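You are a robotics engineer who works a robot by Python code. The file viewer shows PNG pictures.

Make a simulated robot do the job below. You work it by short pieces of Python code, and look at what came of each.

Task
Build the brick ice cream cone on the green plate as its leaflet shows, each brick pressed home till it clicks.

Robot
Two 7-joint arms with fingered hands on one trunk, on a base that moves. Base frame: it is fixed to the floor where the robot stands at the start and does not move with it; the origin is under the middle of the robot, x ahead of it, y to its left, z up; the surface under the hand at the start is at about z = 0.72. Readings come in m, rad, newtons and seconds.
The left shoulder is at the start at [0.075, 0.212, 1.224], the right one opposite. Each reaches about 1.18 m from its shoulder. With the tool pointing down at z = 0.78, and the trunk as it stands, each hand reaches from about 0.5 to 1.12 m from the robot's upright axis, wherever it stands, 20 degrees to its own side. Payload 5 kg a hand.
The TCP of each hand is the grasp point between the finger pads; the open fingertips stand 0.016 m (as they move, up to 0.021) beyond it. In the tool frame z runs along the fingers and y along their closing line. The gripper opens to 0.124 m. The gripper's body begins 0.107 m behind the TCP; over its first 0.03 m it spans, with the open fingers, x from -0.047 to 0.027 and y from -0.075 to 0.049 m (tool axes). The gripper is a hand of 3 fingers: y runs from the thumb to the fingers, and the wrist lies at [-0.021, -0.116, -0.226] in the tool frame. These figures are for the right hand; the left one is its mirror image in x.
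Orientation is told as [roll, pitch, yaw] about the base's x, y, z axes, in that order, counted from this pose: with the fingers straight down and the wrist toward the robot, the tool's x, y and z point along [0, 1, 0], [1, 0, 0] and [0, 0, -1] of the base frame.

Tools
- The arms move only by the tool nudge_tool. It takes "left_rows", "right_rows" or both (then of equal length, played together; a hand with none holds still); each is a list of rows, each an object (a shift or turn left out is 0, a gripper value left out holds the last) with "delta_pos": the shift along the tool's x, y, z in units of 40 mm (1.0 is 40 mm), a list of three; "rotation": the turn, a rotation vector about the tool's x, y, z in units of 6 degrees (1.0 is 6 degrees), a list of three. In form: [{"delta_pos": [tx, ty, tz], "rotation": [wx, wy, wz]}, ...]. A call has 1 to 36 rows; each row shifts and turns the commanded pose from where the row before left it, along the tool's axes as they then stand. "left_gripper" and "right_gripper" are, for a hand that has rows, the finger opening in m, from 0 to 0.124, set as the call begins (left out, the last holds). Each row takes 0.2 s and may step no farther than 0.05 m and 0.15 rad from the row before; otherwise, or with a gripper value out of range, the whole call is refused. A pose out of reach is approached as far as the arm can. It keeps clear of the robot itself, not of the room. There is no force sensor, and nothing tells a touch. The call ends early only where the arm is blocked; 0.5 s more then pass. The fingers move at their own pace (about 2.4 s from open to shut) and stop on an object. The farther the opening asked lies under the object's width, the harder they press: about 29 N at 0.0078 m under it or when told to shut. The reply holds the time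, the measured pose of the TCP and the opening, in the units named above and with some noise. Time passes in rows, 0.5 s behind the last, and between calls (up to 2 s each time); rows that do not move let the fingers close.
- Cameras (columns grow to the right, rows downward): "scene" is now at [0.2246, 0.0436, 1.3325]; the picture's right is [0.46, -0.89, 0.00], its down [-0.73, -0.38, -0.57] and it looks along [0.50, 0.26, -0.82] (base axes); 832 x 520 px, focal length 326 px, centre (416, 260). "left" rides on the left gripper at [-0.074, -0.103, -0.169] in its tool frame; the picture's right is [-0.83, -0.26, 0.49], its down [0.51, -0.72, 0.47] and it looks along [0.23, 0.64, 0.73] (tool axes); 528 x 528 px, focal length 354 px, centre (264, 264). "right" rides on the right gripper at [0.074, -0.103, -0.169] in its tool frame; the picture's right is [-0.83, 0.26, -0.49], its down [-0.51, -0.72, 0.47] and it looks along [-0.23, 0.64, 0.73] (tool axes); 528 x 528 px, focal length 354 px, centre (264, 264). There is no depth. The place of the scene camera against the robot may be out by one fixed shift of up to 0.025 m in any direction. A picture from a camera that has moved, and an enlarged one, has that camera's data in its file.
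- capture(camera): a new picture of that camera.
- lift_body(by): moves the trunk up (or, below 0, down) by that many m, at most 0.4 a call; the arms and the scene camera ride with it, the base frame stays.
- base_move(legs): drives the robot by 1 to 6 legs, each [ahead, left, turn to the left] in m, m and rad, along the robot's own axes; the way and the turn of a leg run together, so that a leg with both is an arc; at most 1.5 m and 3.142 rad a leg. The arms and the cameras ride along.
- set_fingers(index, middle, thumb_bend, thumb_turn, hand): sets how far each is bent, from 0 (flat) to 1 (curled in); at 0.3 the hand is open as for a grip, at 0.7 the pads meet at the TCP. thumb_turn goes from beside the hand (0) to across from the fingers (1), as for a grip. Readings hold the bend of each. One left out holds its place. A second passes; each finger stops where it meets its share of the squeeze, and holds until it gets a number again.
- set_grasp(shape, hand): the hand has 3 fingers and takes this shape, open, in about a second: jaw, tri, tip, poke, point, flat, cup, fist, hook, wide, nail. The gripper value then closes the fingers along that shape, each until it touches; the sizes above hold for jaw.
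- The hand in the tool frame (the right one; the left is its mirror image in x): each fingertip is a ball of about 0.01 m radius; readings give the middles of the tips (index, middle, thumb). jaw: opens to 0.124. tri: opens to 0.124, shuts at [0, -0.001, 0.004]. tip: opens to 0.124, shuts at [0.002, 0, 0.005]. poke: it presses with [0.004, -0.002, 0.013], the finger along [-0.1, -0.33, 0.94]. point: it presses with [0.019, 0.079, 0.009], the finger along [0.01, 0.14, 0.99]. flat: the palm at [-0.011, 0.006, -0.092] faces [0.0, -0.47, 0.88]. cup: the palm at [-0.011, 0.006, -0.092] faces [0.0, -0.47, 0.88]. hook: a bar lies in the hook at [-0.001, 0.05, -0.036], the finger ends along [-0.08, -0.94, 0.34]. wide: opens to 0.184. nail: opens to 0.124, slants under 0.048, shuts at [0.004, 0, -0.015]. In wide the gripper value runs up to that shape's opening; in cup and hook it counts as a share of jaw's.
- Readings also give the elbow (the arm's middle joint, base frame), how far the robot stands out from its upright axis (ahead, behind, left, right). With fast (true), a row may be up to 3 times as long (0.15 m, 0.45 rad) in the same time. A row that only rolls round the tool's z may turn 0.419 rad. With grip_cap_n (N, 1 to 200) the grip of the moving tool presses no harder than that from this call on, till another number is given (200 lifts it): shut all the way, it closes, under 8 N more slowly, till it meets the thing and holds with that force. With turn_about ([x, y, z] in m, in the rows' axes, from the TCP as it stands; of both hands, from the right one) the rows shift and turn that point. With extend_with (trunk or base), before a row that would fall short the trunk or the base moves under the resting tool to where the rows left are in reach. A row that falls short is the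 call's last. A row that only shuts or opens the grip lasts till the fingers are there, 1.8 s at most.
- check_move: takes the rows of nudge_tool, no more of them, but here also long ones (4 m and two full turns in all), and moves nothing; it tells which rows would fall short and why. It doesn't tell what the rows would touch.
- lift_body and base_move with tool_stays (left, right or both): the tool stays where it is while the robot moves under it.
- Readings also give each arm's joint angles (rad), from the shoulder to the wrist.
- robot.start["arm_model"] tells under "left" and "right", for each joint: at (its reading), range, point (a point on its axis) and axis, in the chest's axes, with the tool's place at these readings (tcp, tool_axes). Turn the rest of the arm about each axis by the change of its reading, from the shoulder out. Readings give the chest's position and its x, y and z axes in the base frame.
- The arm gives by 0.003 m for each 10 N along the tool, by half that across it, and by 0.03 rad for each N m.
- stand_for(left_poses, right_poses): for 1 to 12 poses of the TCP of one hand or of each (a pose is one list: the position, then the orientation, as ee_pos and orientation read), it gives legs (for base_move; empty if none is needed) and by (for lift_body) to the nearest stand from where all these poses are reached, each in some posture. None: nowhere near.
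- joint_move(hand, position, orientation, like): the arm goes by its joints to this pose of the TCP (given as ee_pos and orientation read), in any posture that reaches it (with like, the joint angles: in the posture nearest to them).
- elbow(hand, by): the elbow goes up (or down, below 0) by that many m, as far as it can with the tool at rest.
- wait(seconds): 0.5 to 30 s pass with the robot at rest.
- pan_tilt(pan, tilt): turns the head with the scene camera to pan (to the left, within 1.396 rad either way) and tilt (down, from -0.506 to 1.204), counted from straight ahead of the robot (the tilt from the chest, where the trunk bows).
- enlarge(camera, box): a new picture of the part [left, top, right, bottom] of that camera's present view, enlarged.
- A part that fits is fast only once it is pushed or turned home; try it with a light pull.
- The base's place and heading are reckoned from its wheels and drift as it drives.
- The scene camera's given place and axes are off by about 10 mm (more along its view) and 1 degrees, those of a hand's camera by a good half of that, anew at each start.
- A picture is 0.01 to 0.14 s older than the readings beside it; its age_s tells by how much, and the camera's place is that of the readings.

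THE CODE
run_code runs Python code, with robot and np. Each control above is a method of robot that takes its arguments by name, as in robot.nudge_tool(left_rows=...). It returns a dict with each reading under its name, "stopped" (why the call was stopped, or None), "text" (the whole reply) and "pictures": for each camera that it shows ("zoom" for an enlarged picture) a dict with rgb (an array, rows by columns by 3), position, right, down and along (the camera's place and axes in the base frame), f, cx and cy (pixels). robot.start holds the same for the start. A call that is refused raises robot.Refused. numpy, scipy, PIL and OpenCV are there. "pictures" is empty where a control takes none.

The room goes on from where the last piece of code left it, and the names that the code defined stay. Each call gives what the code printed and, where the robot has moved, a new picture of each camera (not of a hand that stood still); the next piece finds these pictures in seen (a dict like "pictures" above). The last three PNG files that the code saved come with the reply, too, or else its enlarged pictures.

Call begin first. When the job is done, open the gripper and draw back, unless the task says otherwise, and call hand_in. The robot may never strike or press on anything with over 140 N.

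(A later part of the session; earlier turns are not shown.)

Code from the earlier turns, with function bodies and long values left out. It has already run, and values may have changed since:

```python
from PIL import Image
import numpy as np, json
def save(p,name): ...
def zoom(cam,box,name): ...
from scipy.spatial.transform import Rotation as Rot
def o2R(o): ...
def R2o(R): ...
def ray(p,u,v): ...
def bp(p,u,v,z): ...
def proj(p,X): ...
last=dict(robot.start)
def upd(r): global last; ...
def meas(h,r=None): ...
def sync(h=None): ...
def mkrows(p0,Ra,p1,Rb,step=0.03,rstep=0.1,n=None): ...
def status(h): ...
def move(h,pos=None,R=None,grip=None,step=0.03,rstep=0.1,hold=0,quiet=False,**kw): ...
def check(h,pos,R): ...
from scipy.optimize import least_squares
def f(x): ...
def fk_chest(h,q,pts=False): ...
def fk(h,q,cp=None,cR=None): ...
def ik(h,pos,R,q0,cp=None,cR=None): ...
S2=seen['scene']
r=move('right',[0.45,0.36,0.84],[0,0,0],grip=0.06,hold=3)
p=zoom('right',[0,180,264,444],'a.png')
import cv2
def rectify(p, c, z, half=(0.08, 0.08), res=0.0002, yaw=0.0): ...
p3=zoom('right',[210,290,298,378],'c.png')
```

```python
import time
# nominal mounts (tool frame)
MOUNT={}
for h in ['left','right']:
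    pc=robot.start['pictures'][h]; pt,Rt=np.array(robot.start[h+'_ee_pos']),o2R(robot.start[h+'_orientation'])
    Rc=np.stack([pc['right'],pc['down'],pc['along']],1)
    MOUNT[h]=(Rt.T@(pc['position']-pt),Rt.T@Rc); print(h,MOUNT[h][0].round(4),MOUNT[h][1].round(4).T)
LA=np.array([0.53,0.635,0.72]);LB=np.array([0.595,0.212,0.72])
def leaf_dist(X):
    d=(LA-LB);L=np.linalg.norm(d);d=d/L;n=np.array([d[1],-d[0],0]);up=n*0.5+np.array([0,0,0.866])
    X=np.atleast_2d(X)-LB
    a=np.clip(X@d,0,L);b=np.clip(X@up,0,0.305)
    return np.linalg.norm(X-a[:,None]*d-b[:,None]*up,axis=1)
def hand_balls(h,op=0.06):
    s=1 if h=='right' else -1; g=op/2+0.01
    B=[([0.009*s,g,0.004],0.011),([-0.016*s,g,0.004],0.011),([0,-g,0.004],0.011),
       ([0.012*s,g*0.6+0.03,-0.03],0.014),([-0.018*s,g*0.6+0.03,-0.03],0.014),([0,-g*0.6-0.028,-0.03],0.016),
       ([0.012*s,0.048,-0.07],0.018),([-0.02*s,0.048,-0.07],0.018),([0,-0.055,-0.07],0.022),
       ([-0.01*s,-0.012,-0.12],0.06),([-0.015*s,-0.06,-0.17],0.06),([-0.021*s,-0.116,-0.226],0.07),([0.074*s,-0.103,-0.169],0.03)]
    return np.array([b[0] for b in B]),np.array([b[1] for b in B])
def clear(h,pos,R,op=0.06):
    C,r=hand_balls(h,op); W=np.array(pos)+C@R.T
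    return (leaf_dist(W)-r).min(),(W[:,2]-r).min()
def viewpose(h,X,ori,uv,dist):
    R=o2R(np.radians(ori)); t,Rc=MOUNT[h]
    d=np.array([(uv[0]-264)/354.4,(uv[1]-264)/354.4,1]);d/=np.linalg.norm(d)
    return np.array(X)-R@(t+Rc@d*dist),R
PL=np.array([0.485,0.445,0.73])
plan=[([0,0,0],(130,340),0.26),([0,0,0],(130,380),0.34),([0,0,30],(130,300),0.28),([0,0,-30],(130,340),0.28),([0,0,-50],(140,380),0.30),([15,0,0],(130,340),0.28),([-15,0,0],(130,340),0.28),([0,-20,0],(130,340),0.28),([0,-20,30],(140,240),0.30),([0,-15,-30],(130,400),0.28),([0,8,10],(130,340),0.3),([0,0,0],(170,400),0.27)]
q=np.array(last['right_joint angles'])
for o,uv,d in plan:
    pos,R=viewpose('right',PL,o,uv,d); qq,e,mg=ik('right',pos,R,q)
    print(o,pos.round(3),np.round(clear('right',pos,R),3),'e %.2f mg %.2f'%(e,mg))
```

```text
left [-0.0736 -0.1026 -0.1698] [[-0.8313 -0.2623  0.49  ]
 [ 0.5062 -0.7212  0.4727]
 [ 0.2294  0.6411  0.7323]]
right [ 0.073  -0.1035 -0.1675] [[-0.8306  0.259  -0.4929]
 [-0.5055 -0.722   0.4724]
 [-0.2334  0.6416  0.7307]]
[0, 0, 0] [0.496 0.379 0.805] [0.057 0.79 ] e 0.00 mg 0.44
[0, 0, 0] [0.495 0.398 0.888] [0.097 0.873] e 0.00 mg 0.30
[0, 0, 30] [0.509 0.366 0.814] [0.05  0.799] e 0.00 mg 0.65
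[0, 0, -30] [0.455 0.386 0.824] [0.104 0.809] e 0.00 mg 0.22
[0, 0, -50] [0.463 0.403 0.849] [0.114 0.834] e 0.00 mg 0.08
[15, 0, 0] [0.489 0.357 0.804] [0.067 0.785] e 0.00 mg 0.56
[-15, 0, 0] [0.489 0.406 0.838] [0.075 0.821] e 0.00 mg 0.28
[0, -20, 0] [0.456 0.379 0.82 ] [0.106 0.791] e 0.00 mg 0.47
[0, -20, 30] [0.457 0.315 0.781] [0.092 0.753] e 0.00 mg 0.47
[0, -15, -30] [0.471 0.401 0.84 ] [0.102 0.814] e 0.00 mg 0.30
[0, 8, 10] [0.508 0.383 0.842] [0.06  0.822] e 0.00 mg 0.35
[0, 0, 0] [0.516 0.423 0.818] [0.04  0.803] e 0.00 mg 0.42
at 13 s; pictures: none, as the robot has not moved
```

```python
def look(cam,X,size,name=None):
    # enlarged picture about world point X; size = box width in px of the plain picture
    p0=robot.capture(camera=cam); upd(p0); pc=p0['pictures'][cam]
    Hh,W=pc['rgb'].shape[:2]
    u,v=proj(pc,X); w=size; hh=size*Hh/W
    l=int(np.clip(u-w/2,0,W-w)); t=int(np.clip(v-hh/2,0,Hh-hh))
    r=robot.enlarge(camera=cam,box=[l,t,int(l+w),int(t+hh)]); p=dict(r['pictures']['zoom'])
    p['cam']=cam; p['read']={k:v for k,v in last.items() if k not in('text','arm_model')}
    if name: save(p,name)
    return p
def sheet(ims,name,cols=4,sc=0.6):
    ims=[cv2.resize(np.asarray(i).astype('uint8'),None,fx=sc,fy=sc,interpolation=cv2.INTER_AREA) for i in ims]
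    while len(ims)%cols: ims.append(np.zeros_like(ims[0]))
    Image.fromarray(np.vstack([np.hstack(ims[i:i+cols]) for i in range(0,len(ims),cols)])).save(name)
plan[8]=([0,-20,30],(140,250),0.34)
calR=[]
for o,uv,d in plan:
    pos,R=viewpose('right',PL,o,uv,d)
    move('right',pos,R,hold=3)
    calR.append(look('right',PL,240))
sheet([p['rgb'] for p in calR],'a.png')
print(list(last.keys()))
```

```text
right t=14.7 pos [0.4959 0.3796 0.8067] ori(deg) [0.11 0.11 0.23] open 0.059 | err mm [0.1 1.  1.3] deg [0.11 0.11 0.23] stopped None
right t=16.2 pos [0.4957 0.4    0.8867] ori(deg) [0.11 0.11 0.23] open 0.059 | err mm [ 0.7  2.2 -1.7] deg [0.11 0.11 0.23] stopped None
right t=18.1 pos [0.5096 0.3665 0.8144] ori(deg) [ 0.23  0.23 30.08] open 0.059 | err mm [0.8 0.9 0.2] deg [0.08 0.31 0.08] stopped None
right t=21.0 pos [0.4557 0.3862 0.8227] ori(deg) [  0.17   0.   -29.79] open 0.059 | err mm [ 0.5  0.1 -1.3] deg [ 0.15 -0.09  0.21] stopped None
right t=22.7 pos [0.4638 0.4031 0.8486] ori(deg) [  0.23  -0.06 -50.08] open 0.059 | err mm [ 0.5  0.3 -0.1] deg [ 0.1  -0.21 -0.08] stopped None
right t=25.4 pos [0.4886 0.3587 0.8033] ori(deg) [15.13  0.11  0.11] open 0.059 | err mm [-0.1  1.7 -0.5] deg [0.13 0.11 0.11] stopped None
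right t=27.3 pos [0.4898 0.4046 0.8387] ori(deg) [-14.9    0.06  -0.11] open 0.059 | err mm [ 1.1 -1.1  0.8] deg [ 0.1   0.06 -0.11] stopped None
right t=29.0 pos [0.4578 0.3794 0.8185] ori(deg) [ -0.17 -20.11   0.23] open 0.059 | err mm [ 1.5  0.3 -1.1] deg [-0.16 -0.11  0.17] stopped None
right t=31.3 pos [0.4334 0.3032 0.811 ] ori(deg) [  0.   -20.05  30.02] open 0.059 | err mm [ 0.9  1.5 -0. ] deg [ 0.03 -0.05  0.02] stopped None
right t=34.4 pos [0.4723 0.402  0.8395] ori(deg) [  0.06 -15.01 -29.97] open 0.059 | err mm [ 1.4  0.9 -0. ] deg [ 0.04 -0.04  0.05] stopped None
right t=36.9 pos [0.5094 0.3839 0.8429] ori(deg) [-0.06  7.96 10.14] open 0.059 | err mm [1.  1.2 0.8] deg [-0.05 -0.05  0.15] stopped None
right t=38.2 pos [0.5166 0.4235 0.8172] ori(deg) [-0.   -0.23  0.06] open 0.059 | err mm [ 0.5  0.9 -0.5] deg [ 0.   -0.23  0.06] stopped None
['stopped', 'text', 'time', 'left_ee_pos', 'left_orientation', 'left_opening', 'left_shape', 'left_bend', 'left_fingertips', 'left_joint angles', 'left_elbow', 'right_ee_pos', 'right_orientation', 'right_opening', 'right_shape', 'right_bend', 'right_fingertips', 'right_joint angles', 'right_elbow', 'trunk travel left (down, up)', 'robot x, y, heading', 'stands out', 'chest position', 'chest axes', 'head pan, tilt', 'pictures', 'arm_model', "left joints allow a turn about the tool's z of", "right joints allow a turn about the tool's z of", 'taken']
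at 38 s; pictures: scene, right, a.png
```

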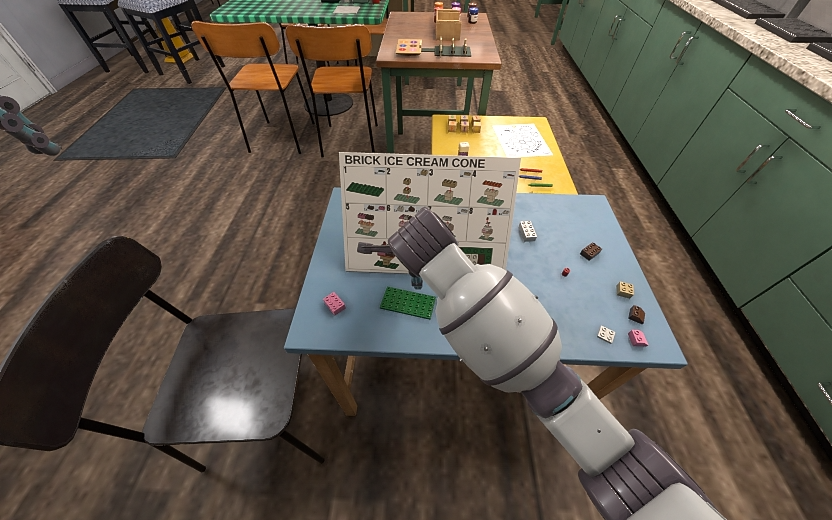

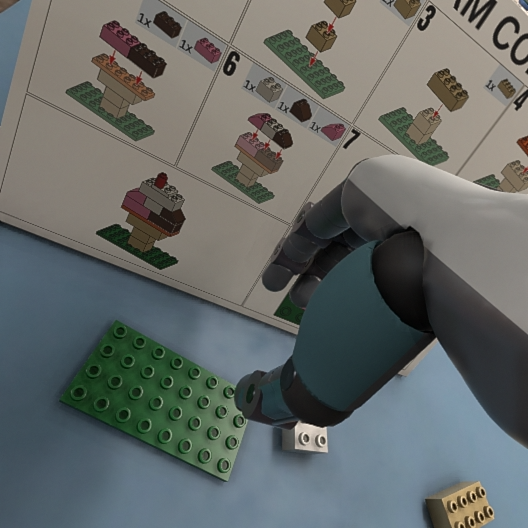

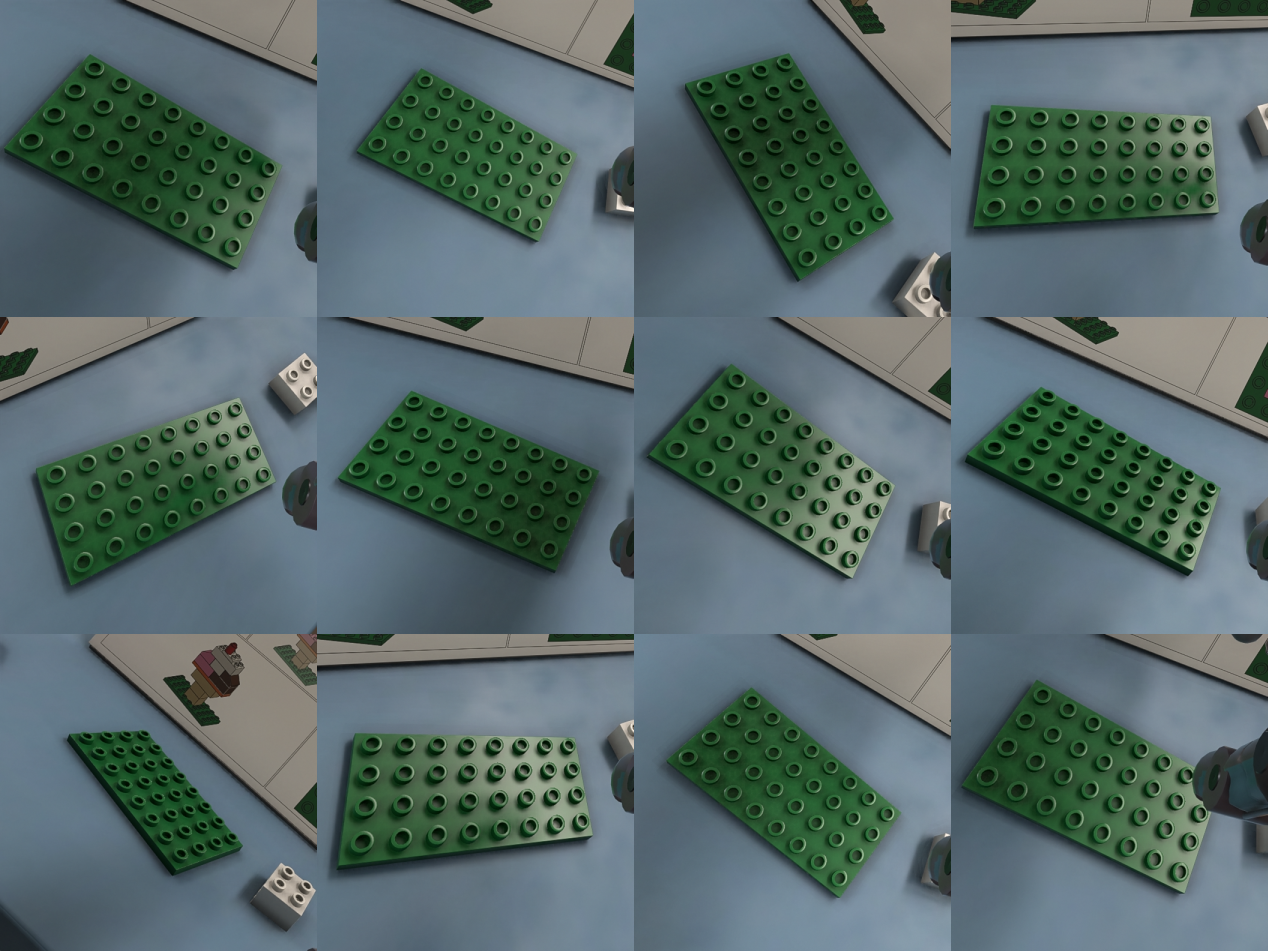

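```python
from scipy import ndimage as ndi
def ringscore(img,res,r=0.0028,sig=0.00018,eps=0.02):
    g=np.log(cv2.cvtColor(img,cv2.COLOR_RGB2GRAY).astype('float32')+8)
    g=cv2.GaussianBlur(g,(0,0),max(0.7,0.00012/res))
    gx=cv2.Sobel(g,cv2.CV_32F,1,0)/8*(0.0002/res); gy=cv2.Sobel(g,cv2.CV_32F,0,1)/8*(0.0002/res)
    m=np.hypot(gx,gy)+eps; gx/=m; gy/=m
    n=int((r+3*sig)/res)+1; yy,xx=np.mgrid[-n:n+1,-n:n+1]*res; rho=np.hypot(xx,yy)+1e-9
    w=np.exp(-(rho-r)**2/2/sig**2); w/=w.sum()
    return cv2.filter2D(gx,-1,(w*xx/rho).astype('float32'))+cv2.filter2D(gy,-1,(w*yy/rho).astype('float32'))
def peaks(sc,thr,mind):
    mx=ndi.maximum_filter(sc,size=mind); out=[]
    for v,u in zip(*np.nonzero((sc==mx)&(sc>thr))):
        if 0<v<sc.shape[0]-1 and 0<u<sc.shape[1]-1:
            du=0.5*(sc[v,u-1]-sc[v,u+1])/(sc[v,u-1]-2*sc[v,u]+sc[v,u+1]-1e-12); dv=0.5*(sc[v-1,u]-sc[v+1,u])/(sc[v-1,u]-2*sc[v,u]+sc[v+1,u]-1e-12)
            out.append((u+du,v+dv,sc[v,u]))
    return np.array(out).reshape(-1,3)
def holes(p,c,z,half=(0.06,0.09),res=0.0002,r=0.0028,thr=0.35,dbg=False):
    img=rectify(p,c,z,half,res); sc=ringscore(img,res,r); pk=peaks(sc,thr,int(0.009/res))
    nv,nu=sc.shape
    X=np.stack([c[0]-(pk[:,1]-(nv-1)/2)*res,c[1]-(pk[:,0]-(nu-1)/2)*res,np.full(len(pk),z)],1)
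    if dbg:
        img=img.copy()
        for u,v,s in pk: cv2.circle(img,(int(round(u*16)),int(round(v*16))),int(r/res*16),(255,0,0),1,cv2.LINE_AA,4)
        return X,pk[:,2],img
    return X,pk[:,2]
for rr in [0.0024,0.0026,0.0027,0.0028,0.0029,0.003,0.0032]:
    X,s=holes(calR[0],PL,0.73,r=rr,thr=0.25); print(rr,len(s),np.sort(s)[-32:].mean())
ims=[]
for p in calR:
    X,s,im=holes(p,PL,0.73,dbg=True); ims.append(im); print(len(s),s.min().round(2),s.mean().round(2),X.mean(0).round(4))
sheet(ims,'a.png',3,0.5)
```

```text
0.0024 90 0.5573984049260616
0.0026 83 0.7539881449192762
0.0027 80 0.8373273257166147
0.0028 77 0.8740064203739166
0.0029 72 0.87557278200984
0.003 75 0.8496856968849897
0.0032 73 0.7142614778131247
65 0.35 0.64 [0.4843 0.4424 0.73  ]
60 0.35 0.64 [0.4871 0.4411 0.73  ]
65 0.36 0.65 [0.4836 0.4449 0.73  ]
71 0.35 0.61 [0.4778 0.445  0.73  ]
57 0.35 0.63 [0.48   0.4306 0.73  ]
74 0.35 0.61 [0.4814 0.4469 0.73  ]
69 0.37 0.63 [0.4815 0.4479 0.73  ]
78 0.42 0.68 [0.481  0.4442 0.73  ]
83 0.36 0.7 [0.4807 0.4435 0.73  ]
75 0.35 0.64 [0.4826 0.4447 0.73  ]
40 0.37 0.77 [0.4884 0.4408 0.73  ]
57 0.35 0.63 [0.4923 0.4355 0.73  ]
at 38 s; pictures: a.png
```

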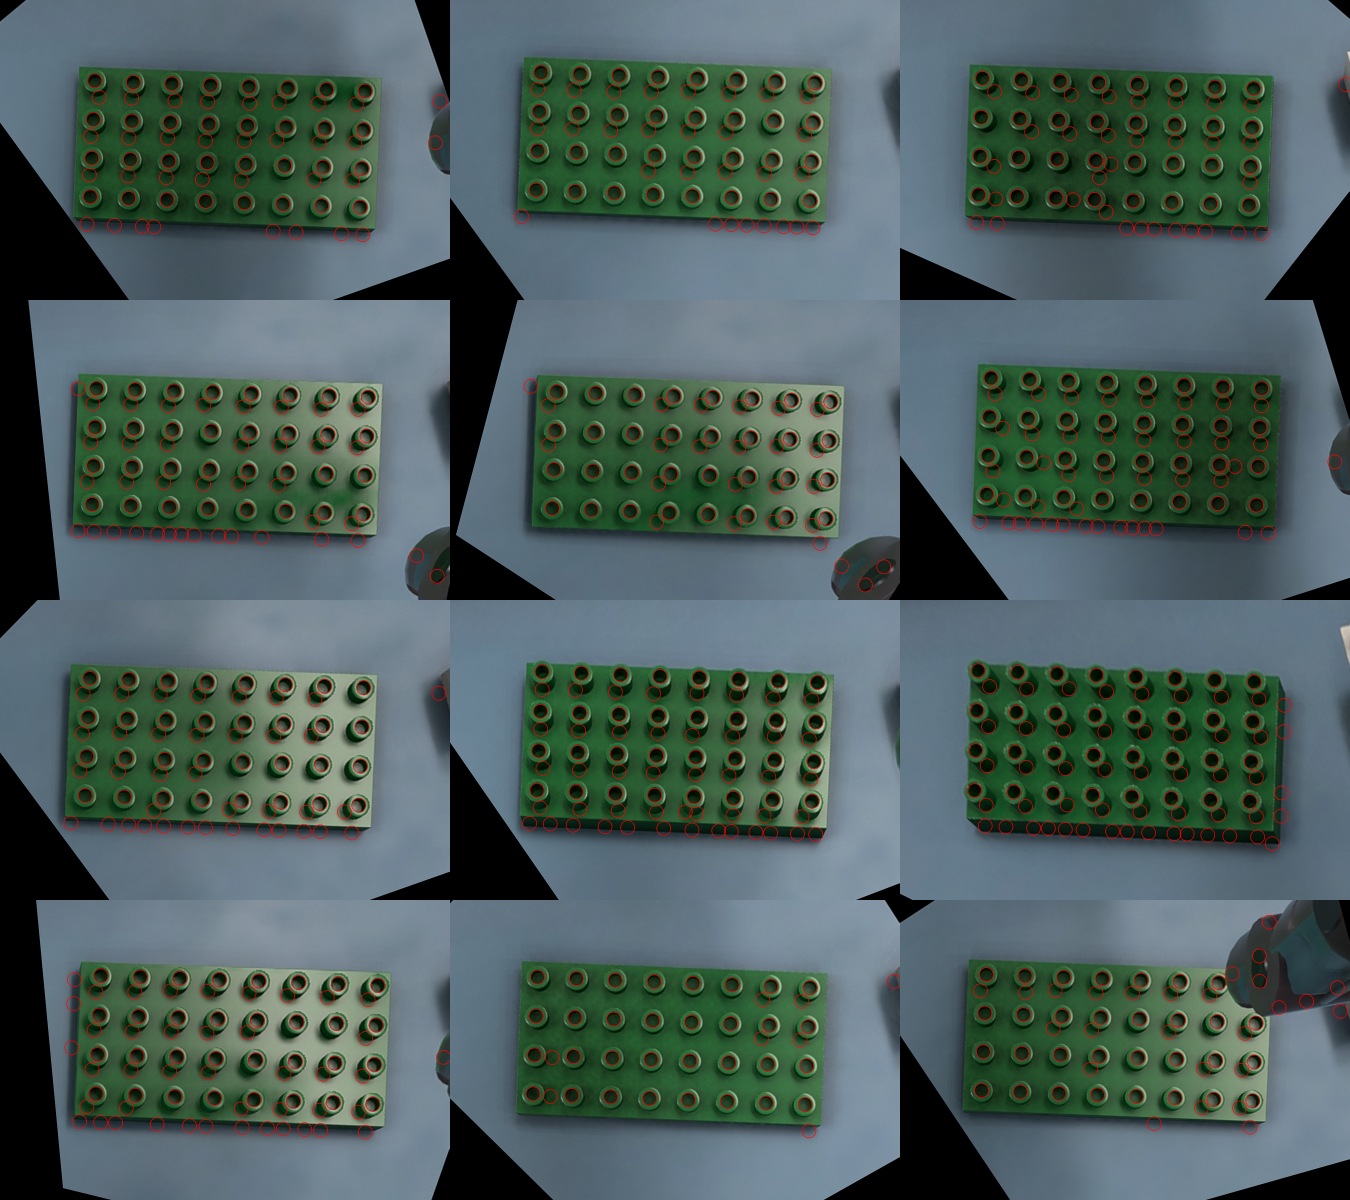

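```python
def grid(nx,ny,pitch=0.016):
    return np.array([[(i-(nx-1)/2)*pitch,(j-(ny-1)/2)*pitch,0] for i in range(nx) for j in range(ny)])
def Rz(a): return Rot.from_euler('z',a).as_matrix()
def match(X,G,c,yaw,tol=0.004):
    c=np.array(c,float)
    for it in range(4):
        W=G@Rz(yaw).T+c; D=np.linalg.norm(X[:,None,:2]-W[None,:,:2],axis=2); j=D.argmin(1); ok=D.min(1)<(0.007 if it==0 else tol)
        c[:2]+=np.median(X[ok,:2]-W[j[ok],:2],0)
    return np.nonzero(ok)[0],j[ok]
def corr(p,x):
    Rc=np.stack([p['right'],p['down'],p['along']],1); U,_,Vt=np.linalg.svd(Rc); Rc=U@Vt
    q=dict(p); q['position']=np.array(p['position'])+Rc@x[:3]; Rn=Rc@Rot.from_rotvec(x[3:6]).as_matrix()
    q['right'],q['down'],q['along']=Rn.T
    return q
G48=grid(4,8)
def plateobs(pics):
    obs=[]
    for p in pics:
        X,s=holes(p,PL,0.73,thr=0.66,r=0.00285); i,j=match(X,G48*0.98,[X[:,0].mean(),X[:,1].mean(),0.73],np.radians(-2),0.0025)
        obs.append((p,proj(p,X[i]),j))
    return obs
obsR=plateobs(calR); print([len(o[2]) for o in obsR])
def resid(x,obs,free_pitch=True):
    W=(G48*(x[10] if free_pitch else 1))@Rot.from_euler('xyz',[x[11],x[12],x[9]]).as_matrix().T+x[6:9]; out=[]
    for p,uv,j in obs:
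        q=corr(p,x[:6]); dist=np.linalg.norm(W.mean(0)-q['position'])
        out.append(((proj(q,W[j])-uv)*dist/p['f']*1000))
    return out
x0=np.r_[np.zeros(6),PL,np.radians(-2),1,0,0]
for fp in (True,False):
    s=least_squares(lambda x:np.vstack(resid(x,obsR,fp)).ravel(),x0,loss='soft_l1',f_scale=0.5,x_scale=1e-3)
    print('mount mm',(s.x[:3]*1000).round(2),'deg',np.degrees(s.x[3:6]).round(2),'plate',s.x[6:9].round(4),'yaw',np.degrees(s.x[9]).round(2),'scale',s.x[10].round(4),'tilt',np.degrees(s.x[11:]).round(2))
    for r_ in resid(s.x,obsR,fp): print('   mean',r_.mean(0).round(2),'sd',r_.std(0).round(2))
```

```text
[32, 32, 32, 28, 21, 32, 30, 32, 32, 31, 32, 25]
mount mm [  3.17  -4.66 -18.72] deg [-0.87 -0.56  0.77] plate [0.4813 0.4508 0.733 ] yaw -3.07 scale 1.0189 tilt [0.   0.41]
   mean [-1.17 -1.19] sd [0.16 0.04]
   mean [-0.15 -0.39] sd [0.09 0.03]
   mean [ 0.68 -0.02] sd [0.05 0.05]
   mean [ 0.31 -0.15] sd [0.13 0.09]
   mean [15.57 -6.83] sd [1.69 0.96]
   mean [-0.81  0.5 ] sd [0.11 0.06]
   mean [1.24 0.18] sd [0.18 0.09]
   mean [-0.8  -0.83] sd [0.07 0.22]
   mean [-0.18  0.3 ] sd [0.09 0.07]
   mean [-0.39  1.21] sd [0.15 0.13]
   mean [0.16 0.05] sd [0.04 0.09]
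   mean [15.94  8.3 ] sd [1.09 0.38]
mount mm [  1.06  -4.23 -13.86] deg [-0.95 -0.37  0.79] plate [0.4822 0.4502 0.7324] yaw -3.15 scale 1.0227 tilt [0.19 0.04]
   mean [-0.97 -1.14] sd [0.05 0.03]
   mean [-0.15  0.04] sd [0.19 0.11]
   mean [0.88 0.01] sd [0.13 0.03]
   mean [ 0.13 -0.51] sd [0.1  0.14]
   mean [14.86 -6.77] sd [1.83 1.02]
   mean [-0.5   0.53] sd [0.16 0.05]
   mean [1.17 0.16] sd [0.34 0.16]
   mean [-0.86 -0.49] sd [0.14 0.22]
   mean [-0.27 -0.11] sd [0.21 0.14]
   mean [-0.69  1.83] sd [0.15 0.14]
   mean [0.35 0.08] sd [0.19 0.19]
   mean [16.42  8.87] sd [1.23 0.43]
at 38 s; pictures: none, as the robot has not moved
```

```python
def plateobs(pics,xm=np.zeros(6),c=(0.483,0.446,0.73),yaw=-2.3):
    obs=[]
    for p in pics:
        q=corr(p,xm)
        X,s=holes(q,c,c[2],thr=0.6,r=0.00285); i,j=match(X,G48*0.985,c,np.radians(yaw),0.0025)
        obs.append((p,proj(q,X[i]),j))
    return obs
obsR=plateobs(calR); print([len(o[2]) for o in obsR])
def calib(obs,fp,x0,tilt=True):
    s=least_squares(lambda x:np.r_[np.vstack(resid(x,obs,fp)).ravel(),x[:3]*300,x[11:]*(0 if tilt else 1e5)],x0,x_scale=1e-3)
    print('mount mm',(s.x[:3]*1000).round(2),'deg',np.degrees(s.x[3:6]).round(2),'plate',s.x[6:9].round(4),'yaw',np.degrees(s.x[9]).round(2),'scale',s.x[10].round(4),'tilt',np.degrees(s.x[11:]).round(2))
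    for r_ in resid(s.x,obs,fp): print('   mean',r_.mean(0).round(2),'sd',r_.std(0).round(2))
    return s.x
xa=calib(obsR,True,x0); xb=calib(obsR,False,x0)
for p in calR:
    rd=p['read']; pt,Rt=meas('right',rd); Rc=np.stack([p['right'],p['down'],p['along']],1)
    pf,Rf,_=fk('right',rd['right_joint angles'],np.array(rd['chest position']),np.array(rd['chest axes']).T)
    print((Rt.T@(p['position']-pt)*1000).round(1),np.degrees(Rot.from_matrix(MOUNT['right'][1].T@Rt.T@Rc).as_rotvec()).round(2),'fk-read',((pf-pt)*1000).round(1),rd['robot x, y, heading'],rd['chest position'])
```

```text
numpy/_core/fromnumeric.py:3860: RuntimeWarning: Mean of empty slice.
  return _methods._mean(a, axis=axis, dtype=dtype,
numpy/_core/_methods.py:136: RuntimeWarning: invalid value encountered in divide
  ret = um.true_divide(
[32, 0, 32, 31, 0, 32, 32, 1, 28, 11, 32, 31]
mount mm [ -5.79   2.82 -15.63] deg [0.22 0.73 0.82] plate [0.4821 0.4505 0.7271] yaw -2.92 scale 1.0111 tilt [ 0.74 -0.79]
   mean [-1.01 -1.26] sd [0.13 0.14]
code16:13: RuntimeWarning: Mean of empty slice.
  for r_ in resid(s.x,obs,fp): print('   mean',r_.mean(0).round(2),'sd',r_.std(0).round(2))
numpy/_core/_methods.py:222: RuntimeWarning: Degrees of freedom <= 0 for slice
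  ret = _var(a, axis=axis, dtype=dtype, out=out, ddof=ddof,
numpy/_core/_methods.py:180: RuntimeWarning: invalid value encountered in divide
  arrmean = um.true_divide(arrmean, div, out=arrmean,
numpy/_core/_methods.py:211: RuntimeWarning: invalid value encountered in divide
  ret = um.true_divide(
   mean [nan nan] sd [nan nan]
   mean [0.68 0.55] sd [0.15 0.06]
   mean [-0.4   0.04] sd [0.23 0.34]
   mean [nan nan] sd [nan nan]
   mean [0.36 1.54] sd [0.24 0.08]
   mean [-0.6  -0.26] sd [0.45 0.25]
   mean [ 2.31 -3.31] sd [0. 0.]
   mean [ 0.18 -0.54] sd [0.57 0.32]
   mean [ 1.8  -1.82] sd [0.68 0.39]
   mean [-0.21  0.17] sd [0.17 0.13]
   mean [0.29 0.45] sd [0.19 0.1 ]
mount mm [ -5.96   4.28 -13.26] deg [0.39 0.69 0.94] plate [0.4823 0.4503 0.7271] yaw -2.89 scale -20.0388 tilt [ 0.89 -1.15]
   mean [-1.05 -1.36] sd [0.17 0.11]
   mean [nan nan] sd [nan nan]
   mean [0.63 0.45] sd [0.19 0.17]
   mean [-0.5  -0.15] sd [0.34 0.36]
   mean [nan nan] sd [nan nan]
   mean [0.35 1.49] sd [0.25 0.12]
   mean [-0.65 -0.27] sd [0.54 0.22]
   mean [ 2.04 -3.33] sd [0. 0.]
   mean [ 0.19 -0.68] sd [0.55 0.36]
   mean [ 1.6 -1.5] sd [0.7  0.39]
   mean [-0.2   0.29] sd [0.25 0.24]
   mean [0.57 0.78] sd [0.24 0.08]
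[  73.1 -102.9 -167.3] [-0.07 -0.04 -0.09] fk-read [ 0.4  1.4 -0.9] [-0.1517, 0.3205, 0.011] [-0.1173, 0.3203, 1.3073]
[  73.3 -102.  -169.9] [ 0.    0.08 -0.11] fk-read [0.8 0.8 0.9] [-0.1517, 0.3206, 0.011] [-0.1172, 0.3206, 1.3075]
[  74.5 -102.2 -167.8] [-0.02  0.02 -0.25] fk-read [ 0.7  1.2 -0.7] [-0.1517, 0.3206, 0.011] [-0.1173, 0.3206, 1.3078]
[  75.5 -104.3 -168.6] [ 0.03 -0.21 -0.23] fk-read [ 1.   2.1 -0.5] [-0.1517, 0.3205, 0.011] [-0.1171, 0.3203, 1.3077]
[  73.  -103.5 -168.5] [ 0.04 -0.01 -0.1 ] fk-read [ 0.6  1.2 -0.5] [-0.1517, 0.3206, 0.011] [-0.1173, 0.3208, 1.3079]
[  74.2 -102.1 -169. ] [-0.05  0.06 -0.1 ] fk-read [ 0.5 -0.4 -0.4] [-0.1517, 0.3206, 0.011] [-0.1171, 0.3207, 1.3074]
[  75.  -104.1 -168.8] [ 0.04 -0.11 -0.12] fk-read [ 0.5  1.6 -0.5] [-0.1517, 0.3205, 0.011] [-0.1172, 0.3201, 1.3076]
[  74.2 -102.7 -169.6] [-0.41 -0.05 -0.13] fk-read [-0.8  1.3 -0.2] [-0.1516, 0.3206, 0.011] [-0.117, 0.3206, 1.3078]
[  74.  -103.7 -168.2] [ 0.04 -0.01 -0.11] fk-read [-0.6  1.  -0.9] [-0.1517, 0.3205, 0.011] [-0.1174, 0.3205, 1.3078]
[  74.3 -102.4 -170.6] [-0.   -0.13 -0.23] fk-read [-0.5  0.9  0.2] [-0.1517, 0.3206, 0.011] [-0.1171, 0.3208, 1.3076]
[  73.7 -103.9 -168.6] [-0.05 -0.05 -0.02] fk-read [-0.1  0.8 -1.3] [-0.1517, 0.3205, 0.011] [-0.1171, 0.3204, 1.3072]
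[  75.  -101.7 -168.9] [-0.01 -0.08 -0.14] fk-read [1.3 0.1 0.9] [-0.1517, 0.3205, 0.011] [-0.1172, 0.3203, 1.3078]
at 38 s; pictures: none, as the robot has not moved
```

```python
def match(X,G,c,yaw,tol=0.0025,maxshift=0.02):
    W=G@Rz(yaw).T+np.array(c,float); best=None
    for a in X[:,:2]:
        for w in W[:,:2]:
            sft=a-w
            if np.linalg.norm(sft)>maxshift: continue
            D=np.linalg.norm(X[:,None,:2]-(W[None,:,:2]+sft),axis=2); ok=D.min(1)<tol
            sc=ok.sum()-np.linalg.norm(sft)*50-D.min(1)[ok].mean()*200
            if best is None or sc>best[0]: best=(sc,np.nonzero(ok)[0],D.argmin(1)[ok])
    return best[1],best[2]
obsR=plateobs(calR); print([len(o[2]) for o in obsR])
xa=calib(obsR,True,x0); xb=calib(obsR,False,x0)
for i in range(6):
    r=robot.capture(camera='right'); pc=r['pictures']['right']
    print(r['time'],r['right_ee_pos'],r['right_orientation'],pc['position'],pc['along'],r['right_joint angles'])
for i in range(6):
    r=upd(robot.wait(seconds=0.5)); r2=robot.capture(camera='right'); pc=r2['pictures']['right']
    print(r['time'],r['right_ee_pos'],r['right_orientation'],pc['position'],pc['along'],r['right_joint angles'])
```

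```text
[32, 32, 32, 31, 27, 32, 32, 32, 32, 32, 32, 31]
mount mm [  4.1   -3.13 -18.31] deg [-0.88 -0.83  0.47] plate [0.4799 0.4495 0.7316] yaw -2.67 scale 1.0196 tilt [0.11 0.48]
   mean [-1.01 -1.02] sd [0.11 0.02]
   mean [ 0.12 -0.48] sd [0.05 0.03]
   mean [0.01 0.06] sd [0.06 0.09]
   mean [ 1.55 -0.48] sd [0.12 0.11]
   mean [-1.23 -0.11] sd [0.22 0.03]
   mean [-0.15  0.65] sd [0.09 0.07]
   mean [1.01 0.2 ] sd [0.19 0.17]
   mean [-0.65 -0.51] sd [0.07 0.13]
   mean [-0.33  0.23] sd [0.12 0.15]
   mean [0.43 0.99] sd [0.11 0.14]
   mean [0.19 0.04] sd [0.07 0.15]
   mean [-0.04  0.35] sd [0.08 0.1 ]
mount mm [  3.54  -1.74 -14.04] deg [-0.8  -0.88  0.58] plate [0.4804 0.4489 0.7315] yaw -2.66 scale -14.4286 tilt [ 0.22 -0.08]
   mean [-1.04 -1.13] sd [0.07 0.12]
   mean [0.24 0.03] sd [0.25 0.21]
   mean [-0.06 -0.08] sd [0.13 0.11]
   mean [ 1.39 -0.9 ] sd [0.35 0.17]
   mean [-1.42 -0.24] sd [0.08 0.13]
   mean [-0.14  0.52] sd [0.24 0.05]
   mean [0.93 0.15] sd [0.33 0.32]
   mean [-0.72 -0.51] sd [0.17 0.24]
   mean [-0.32 -0.33] sd [0.24 0.15]
   mean [0.23 1.32] sd [0.32 0.16]
   mean [0.24 0.1 ] sd [0.24 0.33]
   mean [0.45 0.92] sd [0.1  0.09]
Traceback (most recent call last):
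  File "code17", line 16, in <module>
    print(r['time'],r['right_ee_pos'],r['right_orientation'],pc['position'],pc['along'],r['right_joint angles'])
          ~^^^^^^^^
KeyError: 'time'
at 38 s; pictures: none, as the robot has not moved
```

```python
print(r['text'],r.keys())
for i in range(3):
    r2=robot.capture(camera='right'); pc=r2['pictures']['right']; print(pc['position'],pc['along'])
for i in range(8):
    r=upd(robot.wait(seconds=0.5)); r2=robot.capture(camera='right'); pc=r2['pictures']['right']
    print(r['time'],r['right_ee_pos'],r['right_orientation'],pc['position'],pc['along'],r['right_joint angles'])
```

```text
taken dict_keys(['stopped', 'text', 'taken', 'pictures'])
[0.4142 0.4984 0.9857] [ 0.6443 -0.2317 -0.7288]
[0.4142 0.4984 0.9857] [ 0.6443 -0.2317 -0.7288]
[0.4142 0.4984 0.9857] [ 0.6443 -0.2317 -0.7288]
38.7 [0.5165, 0.4236, 0.8172] [0.0, -0.004, 0.001] [0.414  0.4984 0.9857] [ 0.6443 -0.2312 -0.729 ] [0.885, 0.157, -0.867, 1.785, -0.002, -1.581, 0.88]
39.2 [0.5165, 0.4236, 0.8172] [0.0, -0.004, 0.001] [0.4141 0.4984 0.9856] [ 0.6443 -0.2312 -0.729 ] [0.885, 0.157, -0.867, 1.785, -0.002, -1.581, 0.88]
39.7 [0.5165, 0.4236, 0.8172] [0.0, -0.004, 0.001] [0.4141 0.4984 0.9857] [ 0.6443 -0.2312 -0.729 ] [0.885, 0.157, -0.867, 1.785, -0.002, -1.581, 0.88]
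40.2 [0.5165, 0.4236, 0.8172] [0.0, -0.004, 0.001] [0.4141 0.4985 0.9857] [ 0.6443 -0.2312 -0.729 ] [0.885, 0.157, -0.867, 1.785, -0.002, -1.581, 0.88]
40.8 [0.5165, 0.4236, 0.8172] [0.0, -0.004, 0.001] [0.4141 0.4985 0.9857] [ 0.6443 -0.2312 -0.729 ] [0.885, 0.157, -0.867, 1.785, 0.0, -1.581, 0.88]
41.3 [0.5165, 0.4236, 0.8172] [0.0, -0.004, 0.001] [0.4141 0.4985 0.9857] [ 0.6443 -0.2312 -0.729 ] [0.885, 0.157, -0.867, 1.785, -0.002, -1.581, 0.88]
41.8 [0.5165, 0.4236, 0.8172] [0.0, -0.004, 0.001] [0.4141 0.4985 0.9857] [ 0.6443 -0.2312 -0.729 ] [0.885, 0.157, -0.867, 1.785, -0.002, -1.581, 0.88]
42.3 [0.5165, 0.4236, 0.8172] [0.0, -0.004, 0.001] [0.4141 0.4985 0.9857] [ 0.6443 -0.2312 -0.729 ] [0.885, 0.157, -0.867, 1.785, 0.0, -1.581, 0.88]
at 42 s; pictures: scene
```

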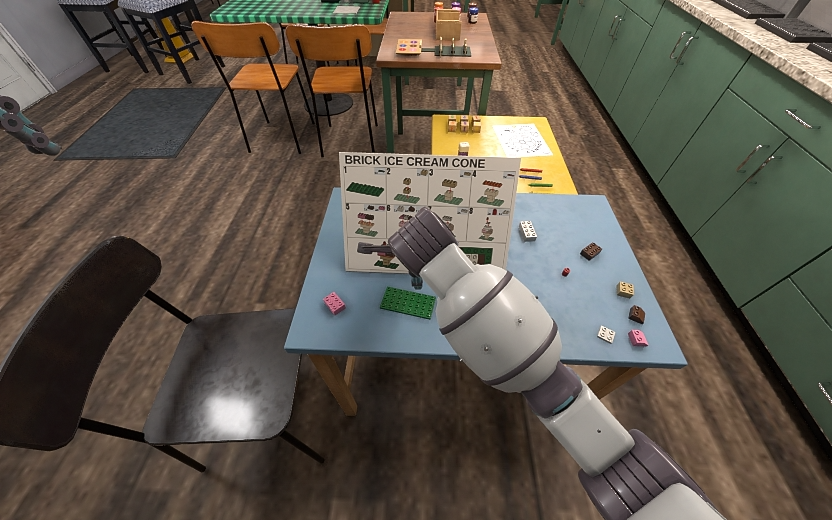

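```python
def orth(R):
    U,_,Vt=np.linalg.svd(R); return U@Vt
def camR(p): return orth(np.stack([p['right'],p['down'],p['along']],1))
tm=np.array([0.074,-0.103,-0.169])
Rm=Rot.from_matrix([meas('right',p['read'])[1].T@camR(p) for p in calR]).mean().as_matrix()
MOUNT['right']=(tm,Rm); print(Rm.T.round(4))
def variant(p,kind,h='right'):
    q=dict(p); rd=p['read']
    if kind=='cam': return q
    if kind=='ee': pt,Rt=meas(h,rd)
    if kind=='fk': pt,Rt,_=fk(h,rd[h+'_joint angles'],np.array(rd['chest position']),orth(np.array(rd['chest axes']).T))
    if kind=='cmd': pt,Rt=p['cmd']
    q['position']=pt+Rt@MOUNT[h][0]; q['right'],q['down'],q['along']=(Rt@MOUNT[h][1]).T
    return q
tmp=MOUNT['right']
MOUNT['right']=(np.array([0.073,-0.1035,-0.1675]),orth(np.array([[-0.8306,0.259,-0.4929],[-0.5055,-0.722,0.4724],[-0.2334,0.6416,0.7307]]).T))
for p,(o,uv,d) in zip(calR,plan): p['cmd']=viewpose('right',PL,o,uv,d)
MOUNT['right']=tmp
def fit2(obs,ff=True,fp=False):
    def res(x):
        W=(G48*(1+x[10]))@Rot.from_euler('xyz',[x[11],x[12],x[9]]).as_matrix().T+x[6:9]; out=[]
        for p,uv,j in obs:
            q=corr(p,x[:6]); q['f']=p['f']*(1+x[13]); dist=np.linalg.norm(W.mean(0)-q['position'])
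            out.append(((proj(q,W[j])-uv)*dist/p['f']*1000))
        return out
    s=least_squares(lambda x:np.r_[np.vstack(res(x)).ravel(),x[:3]*100,x[10]*(0 if fp else 1e6),x[13]*(0 if ff else 1e6)],np.r_[np.zeros(6),PL,-0.04,0,0,0,0],x_scale=1e-3)
    rr=res(s.x)
    print('  mount mm',(s.x[:3]*1000).round(2),'deg',np.degrees(s.x[3:6]).round(2),'plate',s.x[6:9].round(4),'yaw',np.degrees(s.x[9]).round(2),'scale',s.x[10].round(4),'tilt',np.degrees(s.x[11:13]).round(2),'f',s.x[13].round(4),'| rms of means %.2f, mean sd %.3f'%(np.sqrt(np.mean([r.mean(0)**2 for r in rr])),np.mean([r.std(0) for r in rr])))
    return s.x,rr
for kind in ['cam','ee','fk','cmd']:
    print(kind); ob=[(variant(p,kind),uv,j) for p,uv,j in obsR]
    for ff,fp in [(False,False),(True,False),(False,True),(True,True)]: fit2(ob,ff,fp)
```

```text
[[-0.8296  0.2613 -0.4934]
 [-0.5073 -0.7218  0.4708]
 [-0.2331  0.6409  0.7314]]
cam
  mount mm [  3.56  -1.79 -14.22] deg [-0.8  -0.87  0.58] plate [0.4804 0.449  0.7316] yaw -2.66 scale 0.0 tilt [ 0.21 -0.12] f -0.0 | rms of means 0.71, mean sd 0.200
  mount mm [ 1.68 -1.07 -9.78] deg [-0.66 -0.45  0.59] plate [0.4803 0.4489 0.7318] yaw -2.74 scale 0.0 tilt [ 0.38 -0.02] f -0.0212 | rms of means 0.70, mean sd 0.210
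  mount mm [  4.16  -3.36 -18.96] deg [-0.89 -0.82  0.46] plate [0.4798 0.4496 0.7317] yaw -2.68 scale 0.0214 tilt [0.08 0.48] f -0.0 | rms of means 0.65, mean sd 0.104
  mount mm [  3.8   -3.19 -18.04] deg [-0.86 -0.74  0.46] plate [0.4798 0.4496 0.7317] yaw -2.69 scale 0.021 tilt [0.11 0.49] f -0.004 | rms of means 0.65, mean sd 0.104
ee
  mount mm [ -2.29   1.37 -16.14] deg [ 0.08  0.06 -0.77] plate [0.4792 0.448  0.7322] yaw -1.66 scale 0.0 tilt [-0.65 -0.58] f -0.0 | rms of means 0.54, mean sd 0.105
  mount mm [ -3.69   1.92 -12.63] deg [ 0.2   0.39 -0.76] plate [0.4791 0.4479 0.7323] yaw -1.72 scale 0.0 tilt [-0.52 -0.51] f -0.0166 | rms of means 0.53, mean sd 0.124
  mount mm [ -2.2    1.08 -17.03] deg [ 0.06  0.07 -0.8 ] plate [0.4791 0.4481 0.7322] yaw -1.67 scale 0.004 tilt [-0.68 -0.47] f -0.0 | rms of means 0.53, mean sd 0.101
  mount mm [ -3.46   1.65 -13.67] deg [ 0.17  0.35 -0.78] plate [0.479  0.448  0.7323] yaw -1.72 scale 0.0028 tilt [-0.55 -0.44] f -0.0146 | rms of means 0.53, mean sd 0.116
fk
  mount mm [ -3.62   0.27 -12.84] deg [-0.54  0.24  0.18] plate [0.4809 0.4493 0.7294] yaw -2.76 scale -0.0 tilt [-0.35 -0.18] f -0.0 | rms of means 0.40, mean sd 0.091
  mount mm [-4.77  0.75 -9.97] deg [-0.45  0.51  0.19] plate [0.4808 0.4492 0.7295] yaw -2.81 scale -0.0 tilt [-0.24 -0.11] f -0.0137 | rms of means 0.39, mean sd 0.110
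  mount mm [ -3.66   0.39 -12.46] deg [-0.54  0.24  0.19] plate [0.4809 0.4492 0.7294] yaw -2.76 scale -0.0017 tilt [-0.34 -0.22] f -0.0 | rms of means 0.40, mean sd 0.090
  mount mm [-5.01  1.02 -8.89] deg [-0.42  0.54  0.21] plate [0.4808 0.4492 0.7295] yaw -2.81 scale -0.003 tilt [-0.21 -0.19] f -0.0157 | rms of means 0.38, mean sd 0.112
cmd
  mount mm [  1.14   4.11 -12.16] deg [ 0.18 -0.82 -0.08] plate [0.479  0.4472 0.7298] yaw -1.83 scale -0.0 tilt [ 0.06 -0.07] f -0.0 | rms of means 0.50, mean sd 0.109
  mount mm [ 0.21  4.45 -9.94] deg [ 0.25 -0.61 -0.07] plate [0.4789 0.4472 0.7299] yaw -1.87 scale -0.0 tilt [ 0.15 -0.02] f -0.0106 | rms of means 0.50, mean sd 0.122
  mount mm [  1.08   4.25 -11.7 ] deg [ 0.19 -0.82 -0.07] plate [0.479  0.4472 0.7298] yaw -1.83 scale -0.0021 tilt [ 0.07 -0.12] f -0.0 | rms of means 0.50, mean sd 0.107
  mount mm [-0.06  4.73 -8.83] deg [ 0.28 -0.58 -0.05] plate [0.479  0.4471 0.7299] yaw -1.88 scale -0.0031 tilt [ 0.18 -0.09] f -0.0127 | rms of means 0.49, mean sd 0.125
at 42 s; pictures: none, as the robot has not moved
```

```python
def toolpose(h,rd=None):
    rd=rd or last
    pt,Rt,_=fk(h,rd[h+'_joint angles'],np.array(rd['chest position']),orth(np.array(rd['chest axes']).T))
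    return pt,Rt
ob=[(variant(p,'fk'),uv,j) for p,uv,j in obsR]
def fit3(obs):
    def res(x):
        W=G48@Rz(x[9]).T+x[6:9]; out=[]
        for p,uv,j in obs:
            q=corr(p,x[:6]); dist=np.linalg.norm(W.mean(0)-q['position'])
            out.append(((proj(q,W[j])-uv)*dist/p['f']*1000))
        return out
    s=least_squares(lambda x:np.r_[np.vstack(res(x)).ravel(),x[:3]*100],np.r_[np.zeros(6),PL,-0.04],x_scale=1e-3); rr=res(s.x)
    print('  mount mm',(s.x[:3]*1000).round(2),'deg',np.degrees(s.x[3:6]).round(2),'plate',s.x[6:9].round(4),'yaw',np.degrees(s.x[9]).round(2),'| rms of means %.2f, mean sd %.3f'%(np.sqrt(np.mean([r.mean(0)**2 for r in rr])),np.mean([r.std(0) for r in rr])))
    return s.x
xR=fit3(ob)
CAL={'right':(tm+Rm@xR[:3],Rm@Rot.from_rotvec(xR[3:6]).as_matrix())}
print(CAL)
def fix(p):
    h=p['cam']; q=dict(p); pt,Rt=toolpose(h,p['read'])
    q['position']=pt+Rt@CAL[h][0]; q['right'],q['down'],q['along']=(Rt@CAL[h][1]).T; q['tool']=(pt,Rt)
    return q
# brick dims
uv=np.array([(205,141),(376,186),(370,371),(189,330),(153,184),(137,364),(313,404),(257,186),(345,210),(251,283),(342,305)],float)+0.5
def f(x):
    w,hh,sh=x[6:9]; a=w/2
    M=np.array([(a,a,0),(a,-a,0),(-a,-a,0),(-a,a,0),(a,a,-hh),(-a,a,-hh),(-a,-a,-hh),(.008,.008,sh),(.008,-.008,sh),(-.008,.008,sh),(-.008,-.008,sh)])
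    return (proj(p3,M@Rot.from_rotvec(x[3:6]).as_matrix().T+x[:3])-uv).ravel()
s=least_squares(f,[0.51,0.33,0.74,0,0,0.3,0.0318,0.019,0.004],x_scale=1e-3); print(s.x.round(4),np.abs(s.fun).max())
PLc=xR[6:9].copy(); PLyaw=xR[9]
def boxedges(nx,ny,top,hh,w=0.0001):
    a,b=nx*0.008-w,ny*0.008-w
    c=[(a,b),(a,-b),(-a,-b),(-a,b)]; E=[]
    for i in range(4):
        p,q=c[i],c[(i+1)%4]
        E+=[((*p,top),(*q,top)),((*p,top-hh),(*q,top-hh)),((*p,top),(*p,top-hh))]
    return np.array(E)
def overlay(p,items,name=None,up=2):
    img=cv2.resize(np.asarray(p['rgb']).astype('uint8'),None,fx=up,fy=up,interpolation=cv2.INTER_CUBIC)
    for pts,col in items:
        for L in pts:
            uv=(proj(p,np.array(L))*up-0.5)*16
            cv2.polylines(img,[uv.round().astype('int32')],False,col,1,cv2.LINE_AA,4)
    if name: Image.fromarray(img).save(name)
    return img
def circ(c,r,n=24):
    t=np.linspace(0,2*np.pi,n+1); return np.array(c)+np.stack([r*np.cos(t),r*np.sin(t),0*t],1)
def wire(c,R,nx,ny,hh,sh=0.0045,col=(255,0,0),studs=None):
    # c = centre of the stud-top plane
    L=[e@R.T+c for e in boxedges(nx,ny,-sh,hh)]+[circ(g,0.00285)@R.T+c for g in (grid(nx,ny) if studs is None else studs)]
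    return (L,col)
overlay(fix(calR[8]),[wire(PLc,Rz(PLyaw),4,8,0.0064)],'a.png')
overlay(fix(calR[7]),[wire(PLc,Rz(PLyaw),4,8,0.0064)],'b.png')
```

```text
mount mm [ -3.35   0.4  -12.66] deg [-0.53  0.19  0.24] plate [0.4809 0.4493 0.7294] yaw -2.69 | rms of means 0.40, mean sd 0.107
{'right': (array([ 0.07952846, -0.11228066, -0.17641916]), array([[-0.83090491, -0.50170591, -0.24059971],
       [ 0.25616778, -0.72878625,  0.63501863],
       [-0.49393836,  0.4660062 ,  0.73407296]]))}
[ 0.5147  0.3296  0.73   -0.0173 -0.0124  0.2687  0.0315  0.0193  0.0044] 1.7848748415296996
at 42 s; pictures: a.png, b.png
```

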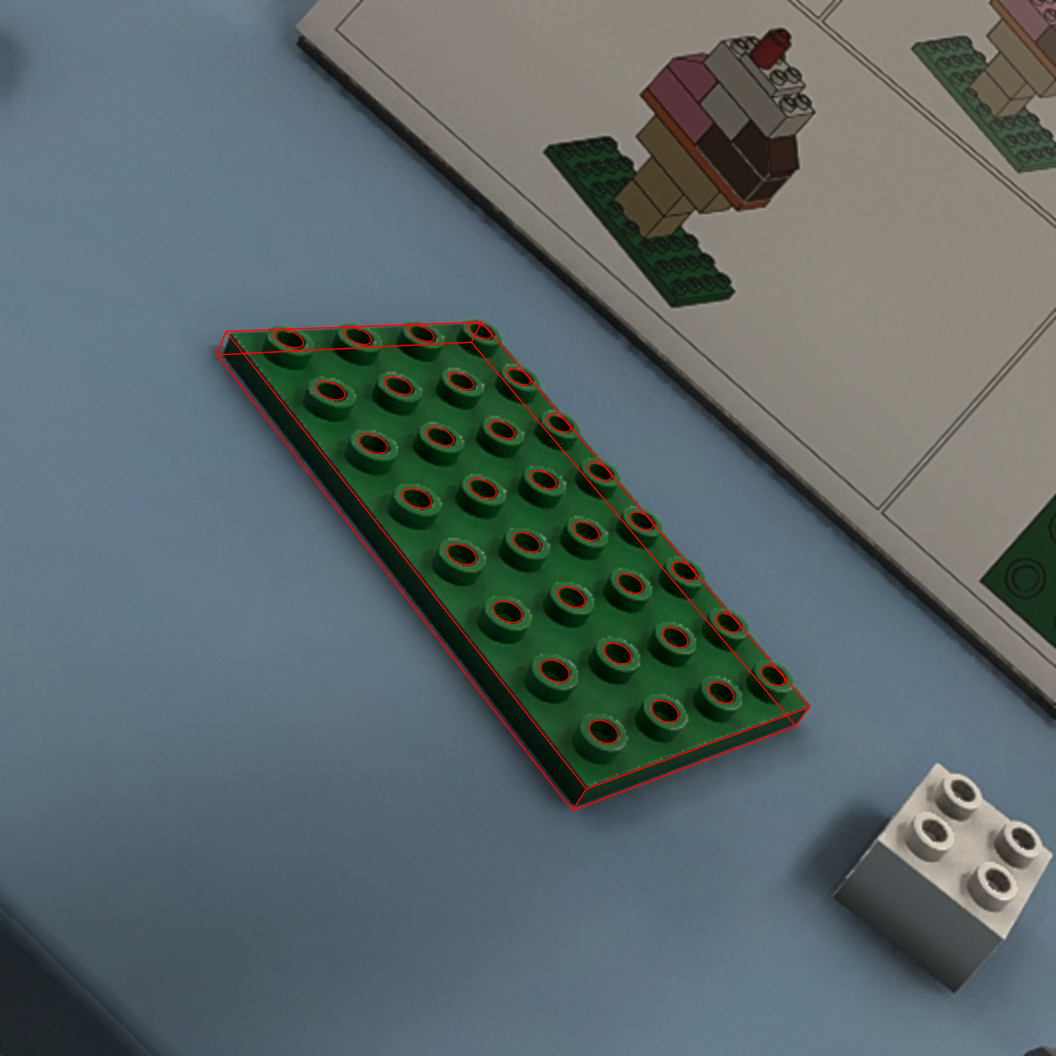

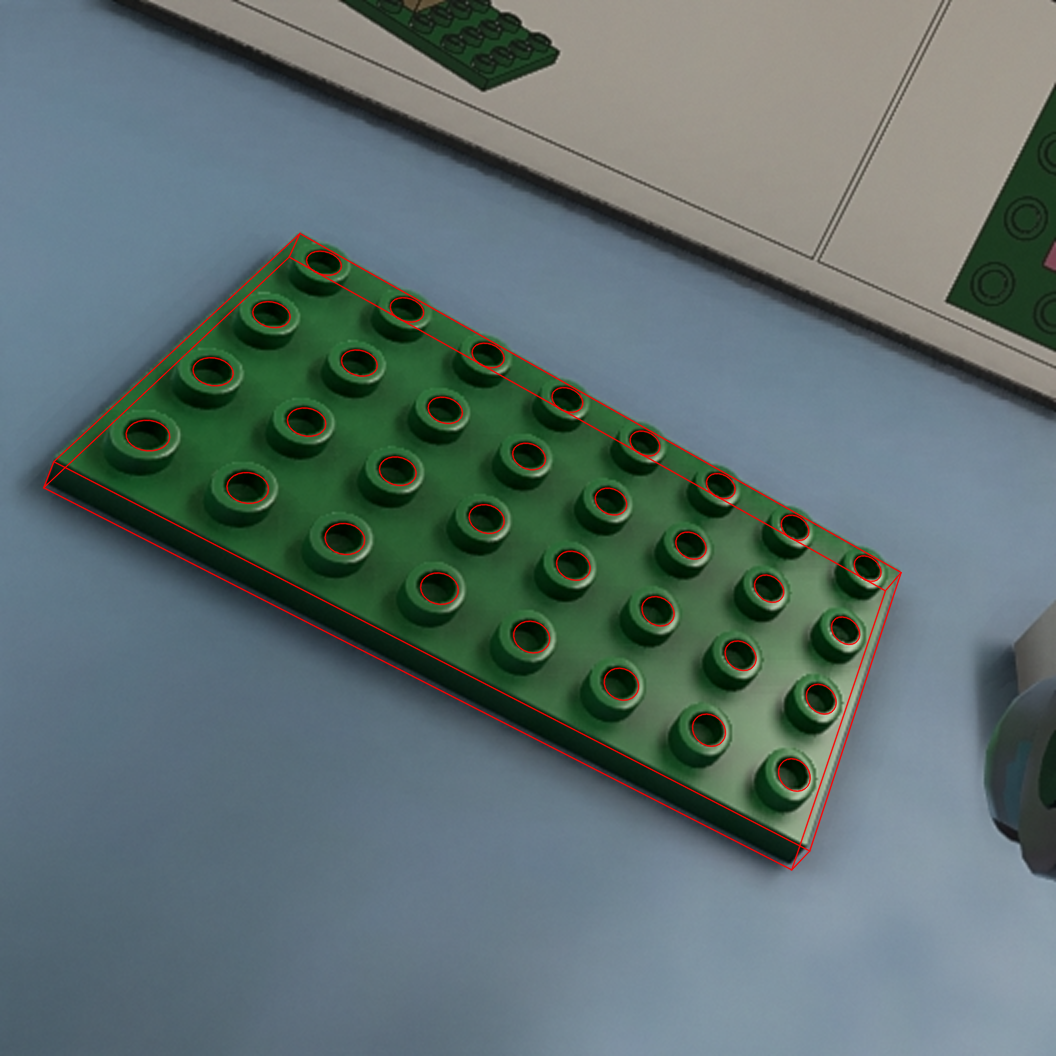

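```python
move('right',[0.47,0.05,0.88],[0,0,0])
planL=[([0,0,0],(398,340),0.27),([0,0,0],(398,380),0.34),([0,0,-30],(398,300),0.30),([0,0,25],(398,340),0.30),([-15,0,0],(398,340),0.29),([15,0,0],(398,340),0.28),([0,-20,0],(398,340),0.29),([0,-20,-30],(390,250),0.34),([0,-15,25],(398,400),0.29),([0,8,-10],(398,340),0.31),([0,-10,-50],(398,340),0.30)]
q=np.array(last['left_joint angles'])
for o,uv,d in planL:
    pos,R=viewpose('left',PL,o,uv,d); qq,e,mg=ik('left',pos,R,q)
    print(o,pos.round(3),np.round(clear('left',pos,R),3),'e %.2f mg %.2f'%(e,mg))
print(check('left',[0.40,0.62,0.95],[0,0,0]))
```

```text
right t=45.3 pos [0.4716 0.0497 0.881 ] ori(deg) [ 0.06 -0.23  0.17] open 0.059 | err mm [ 1.6 -0.3  1. ] deg [ 0.06 -0.23  0.17] stopped None
[0, 0, 0] [0.492 0.513 0.813] [0.046 0.798] e 0.00 mg 0.47
[0, 0, 0] [0.495 0.494 0.886] [0.083 0.871] e 0.00 mg 0.40
[0, 0, -30] [0.502 0.531 0.83 ] [0.044 0.815] e 0.00 mg 0.55
[0, 0, 25] [0.453 0.504 0.841] [0.095 0.826] e 0.00 mg 0.33
[-15, 0, 0] [0.485 0.536 0.81 ] [0.046 0.791] e 0.00 mg 0.49
[15, 0, 0] [0.488 0.486 0.836] [0.066 0.819] e 0.00 mg 0.36
[0, -20, 0] [0.45  0.512 0.825] [0.096 0.797] e 0.00 mg 0.29
[0, -20, -30] [0.435 0.591 0.81 ] [0.091 0.781] e 0.00 mg 0.43
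[0, -15, 25] [0.47  0.489 0.846] [0.09  0.821] e 0.00 mg 0.35
[0, 8, -10] [0.506 0.509 0.85 ] [0.047 0.829] e 0.00 mg 0.53
[0, -10, -50] [0.522 0.506 0.838] [0.044 0.816] e 0.00 mg 0.65
every row is in reach
left fingertips at the last pose, as now bent (base frame): [[0.47, 0.612, 0.946], [0.47, 0.637, 0.945], [0.327, 0.621, 0.948]]
at 45 s; pictures: scene, right
```

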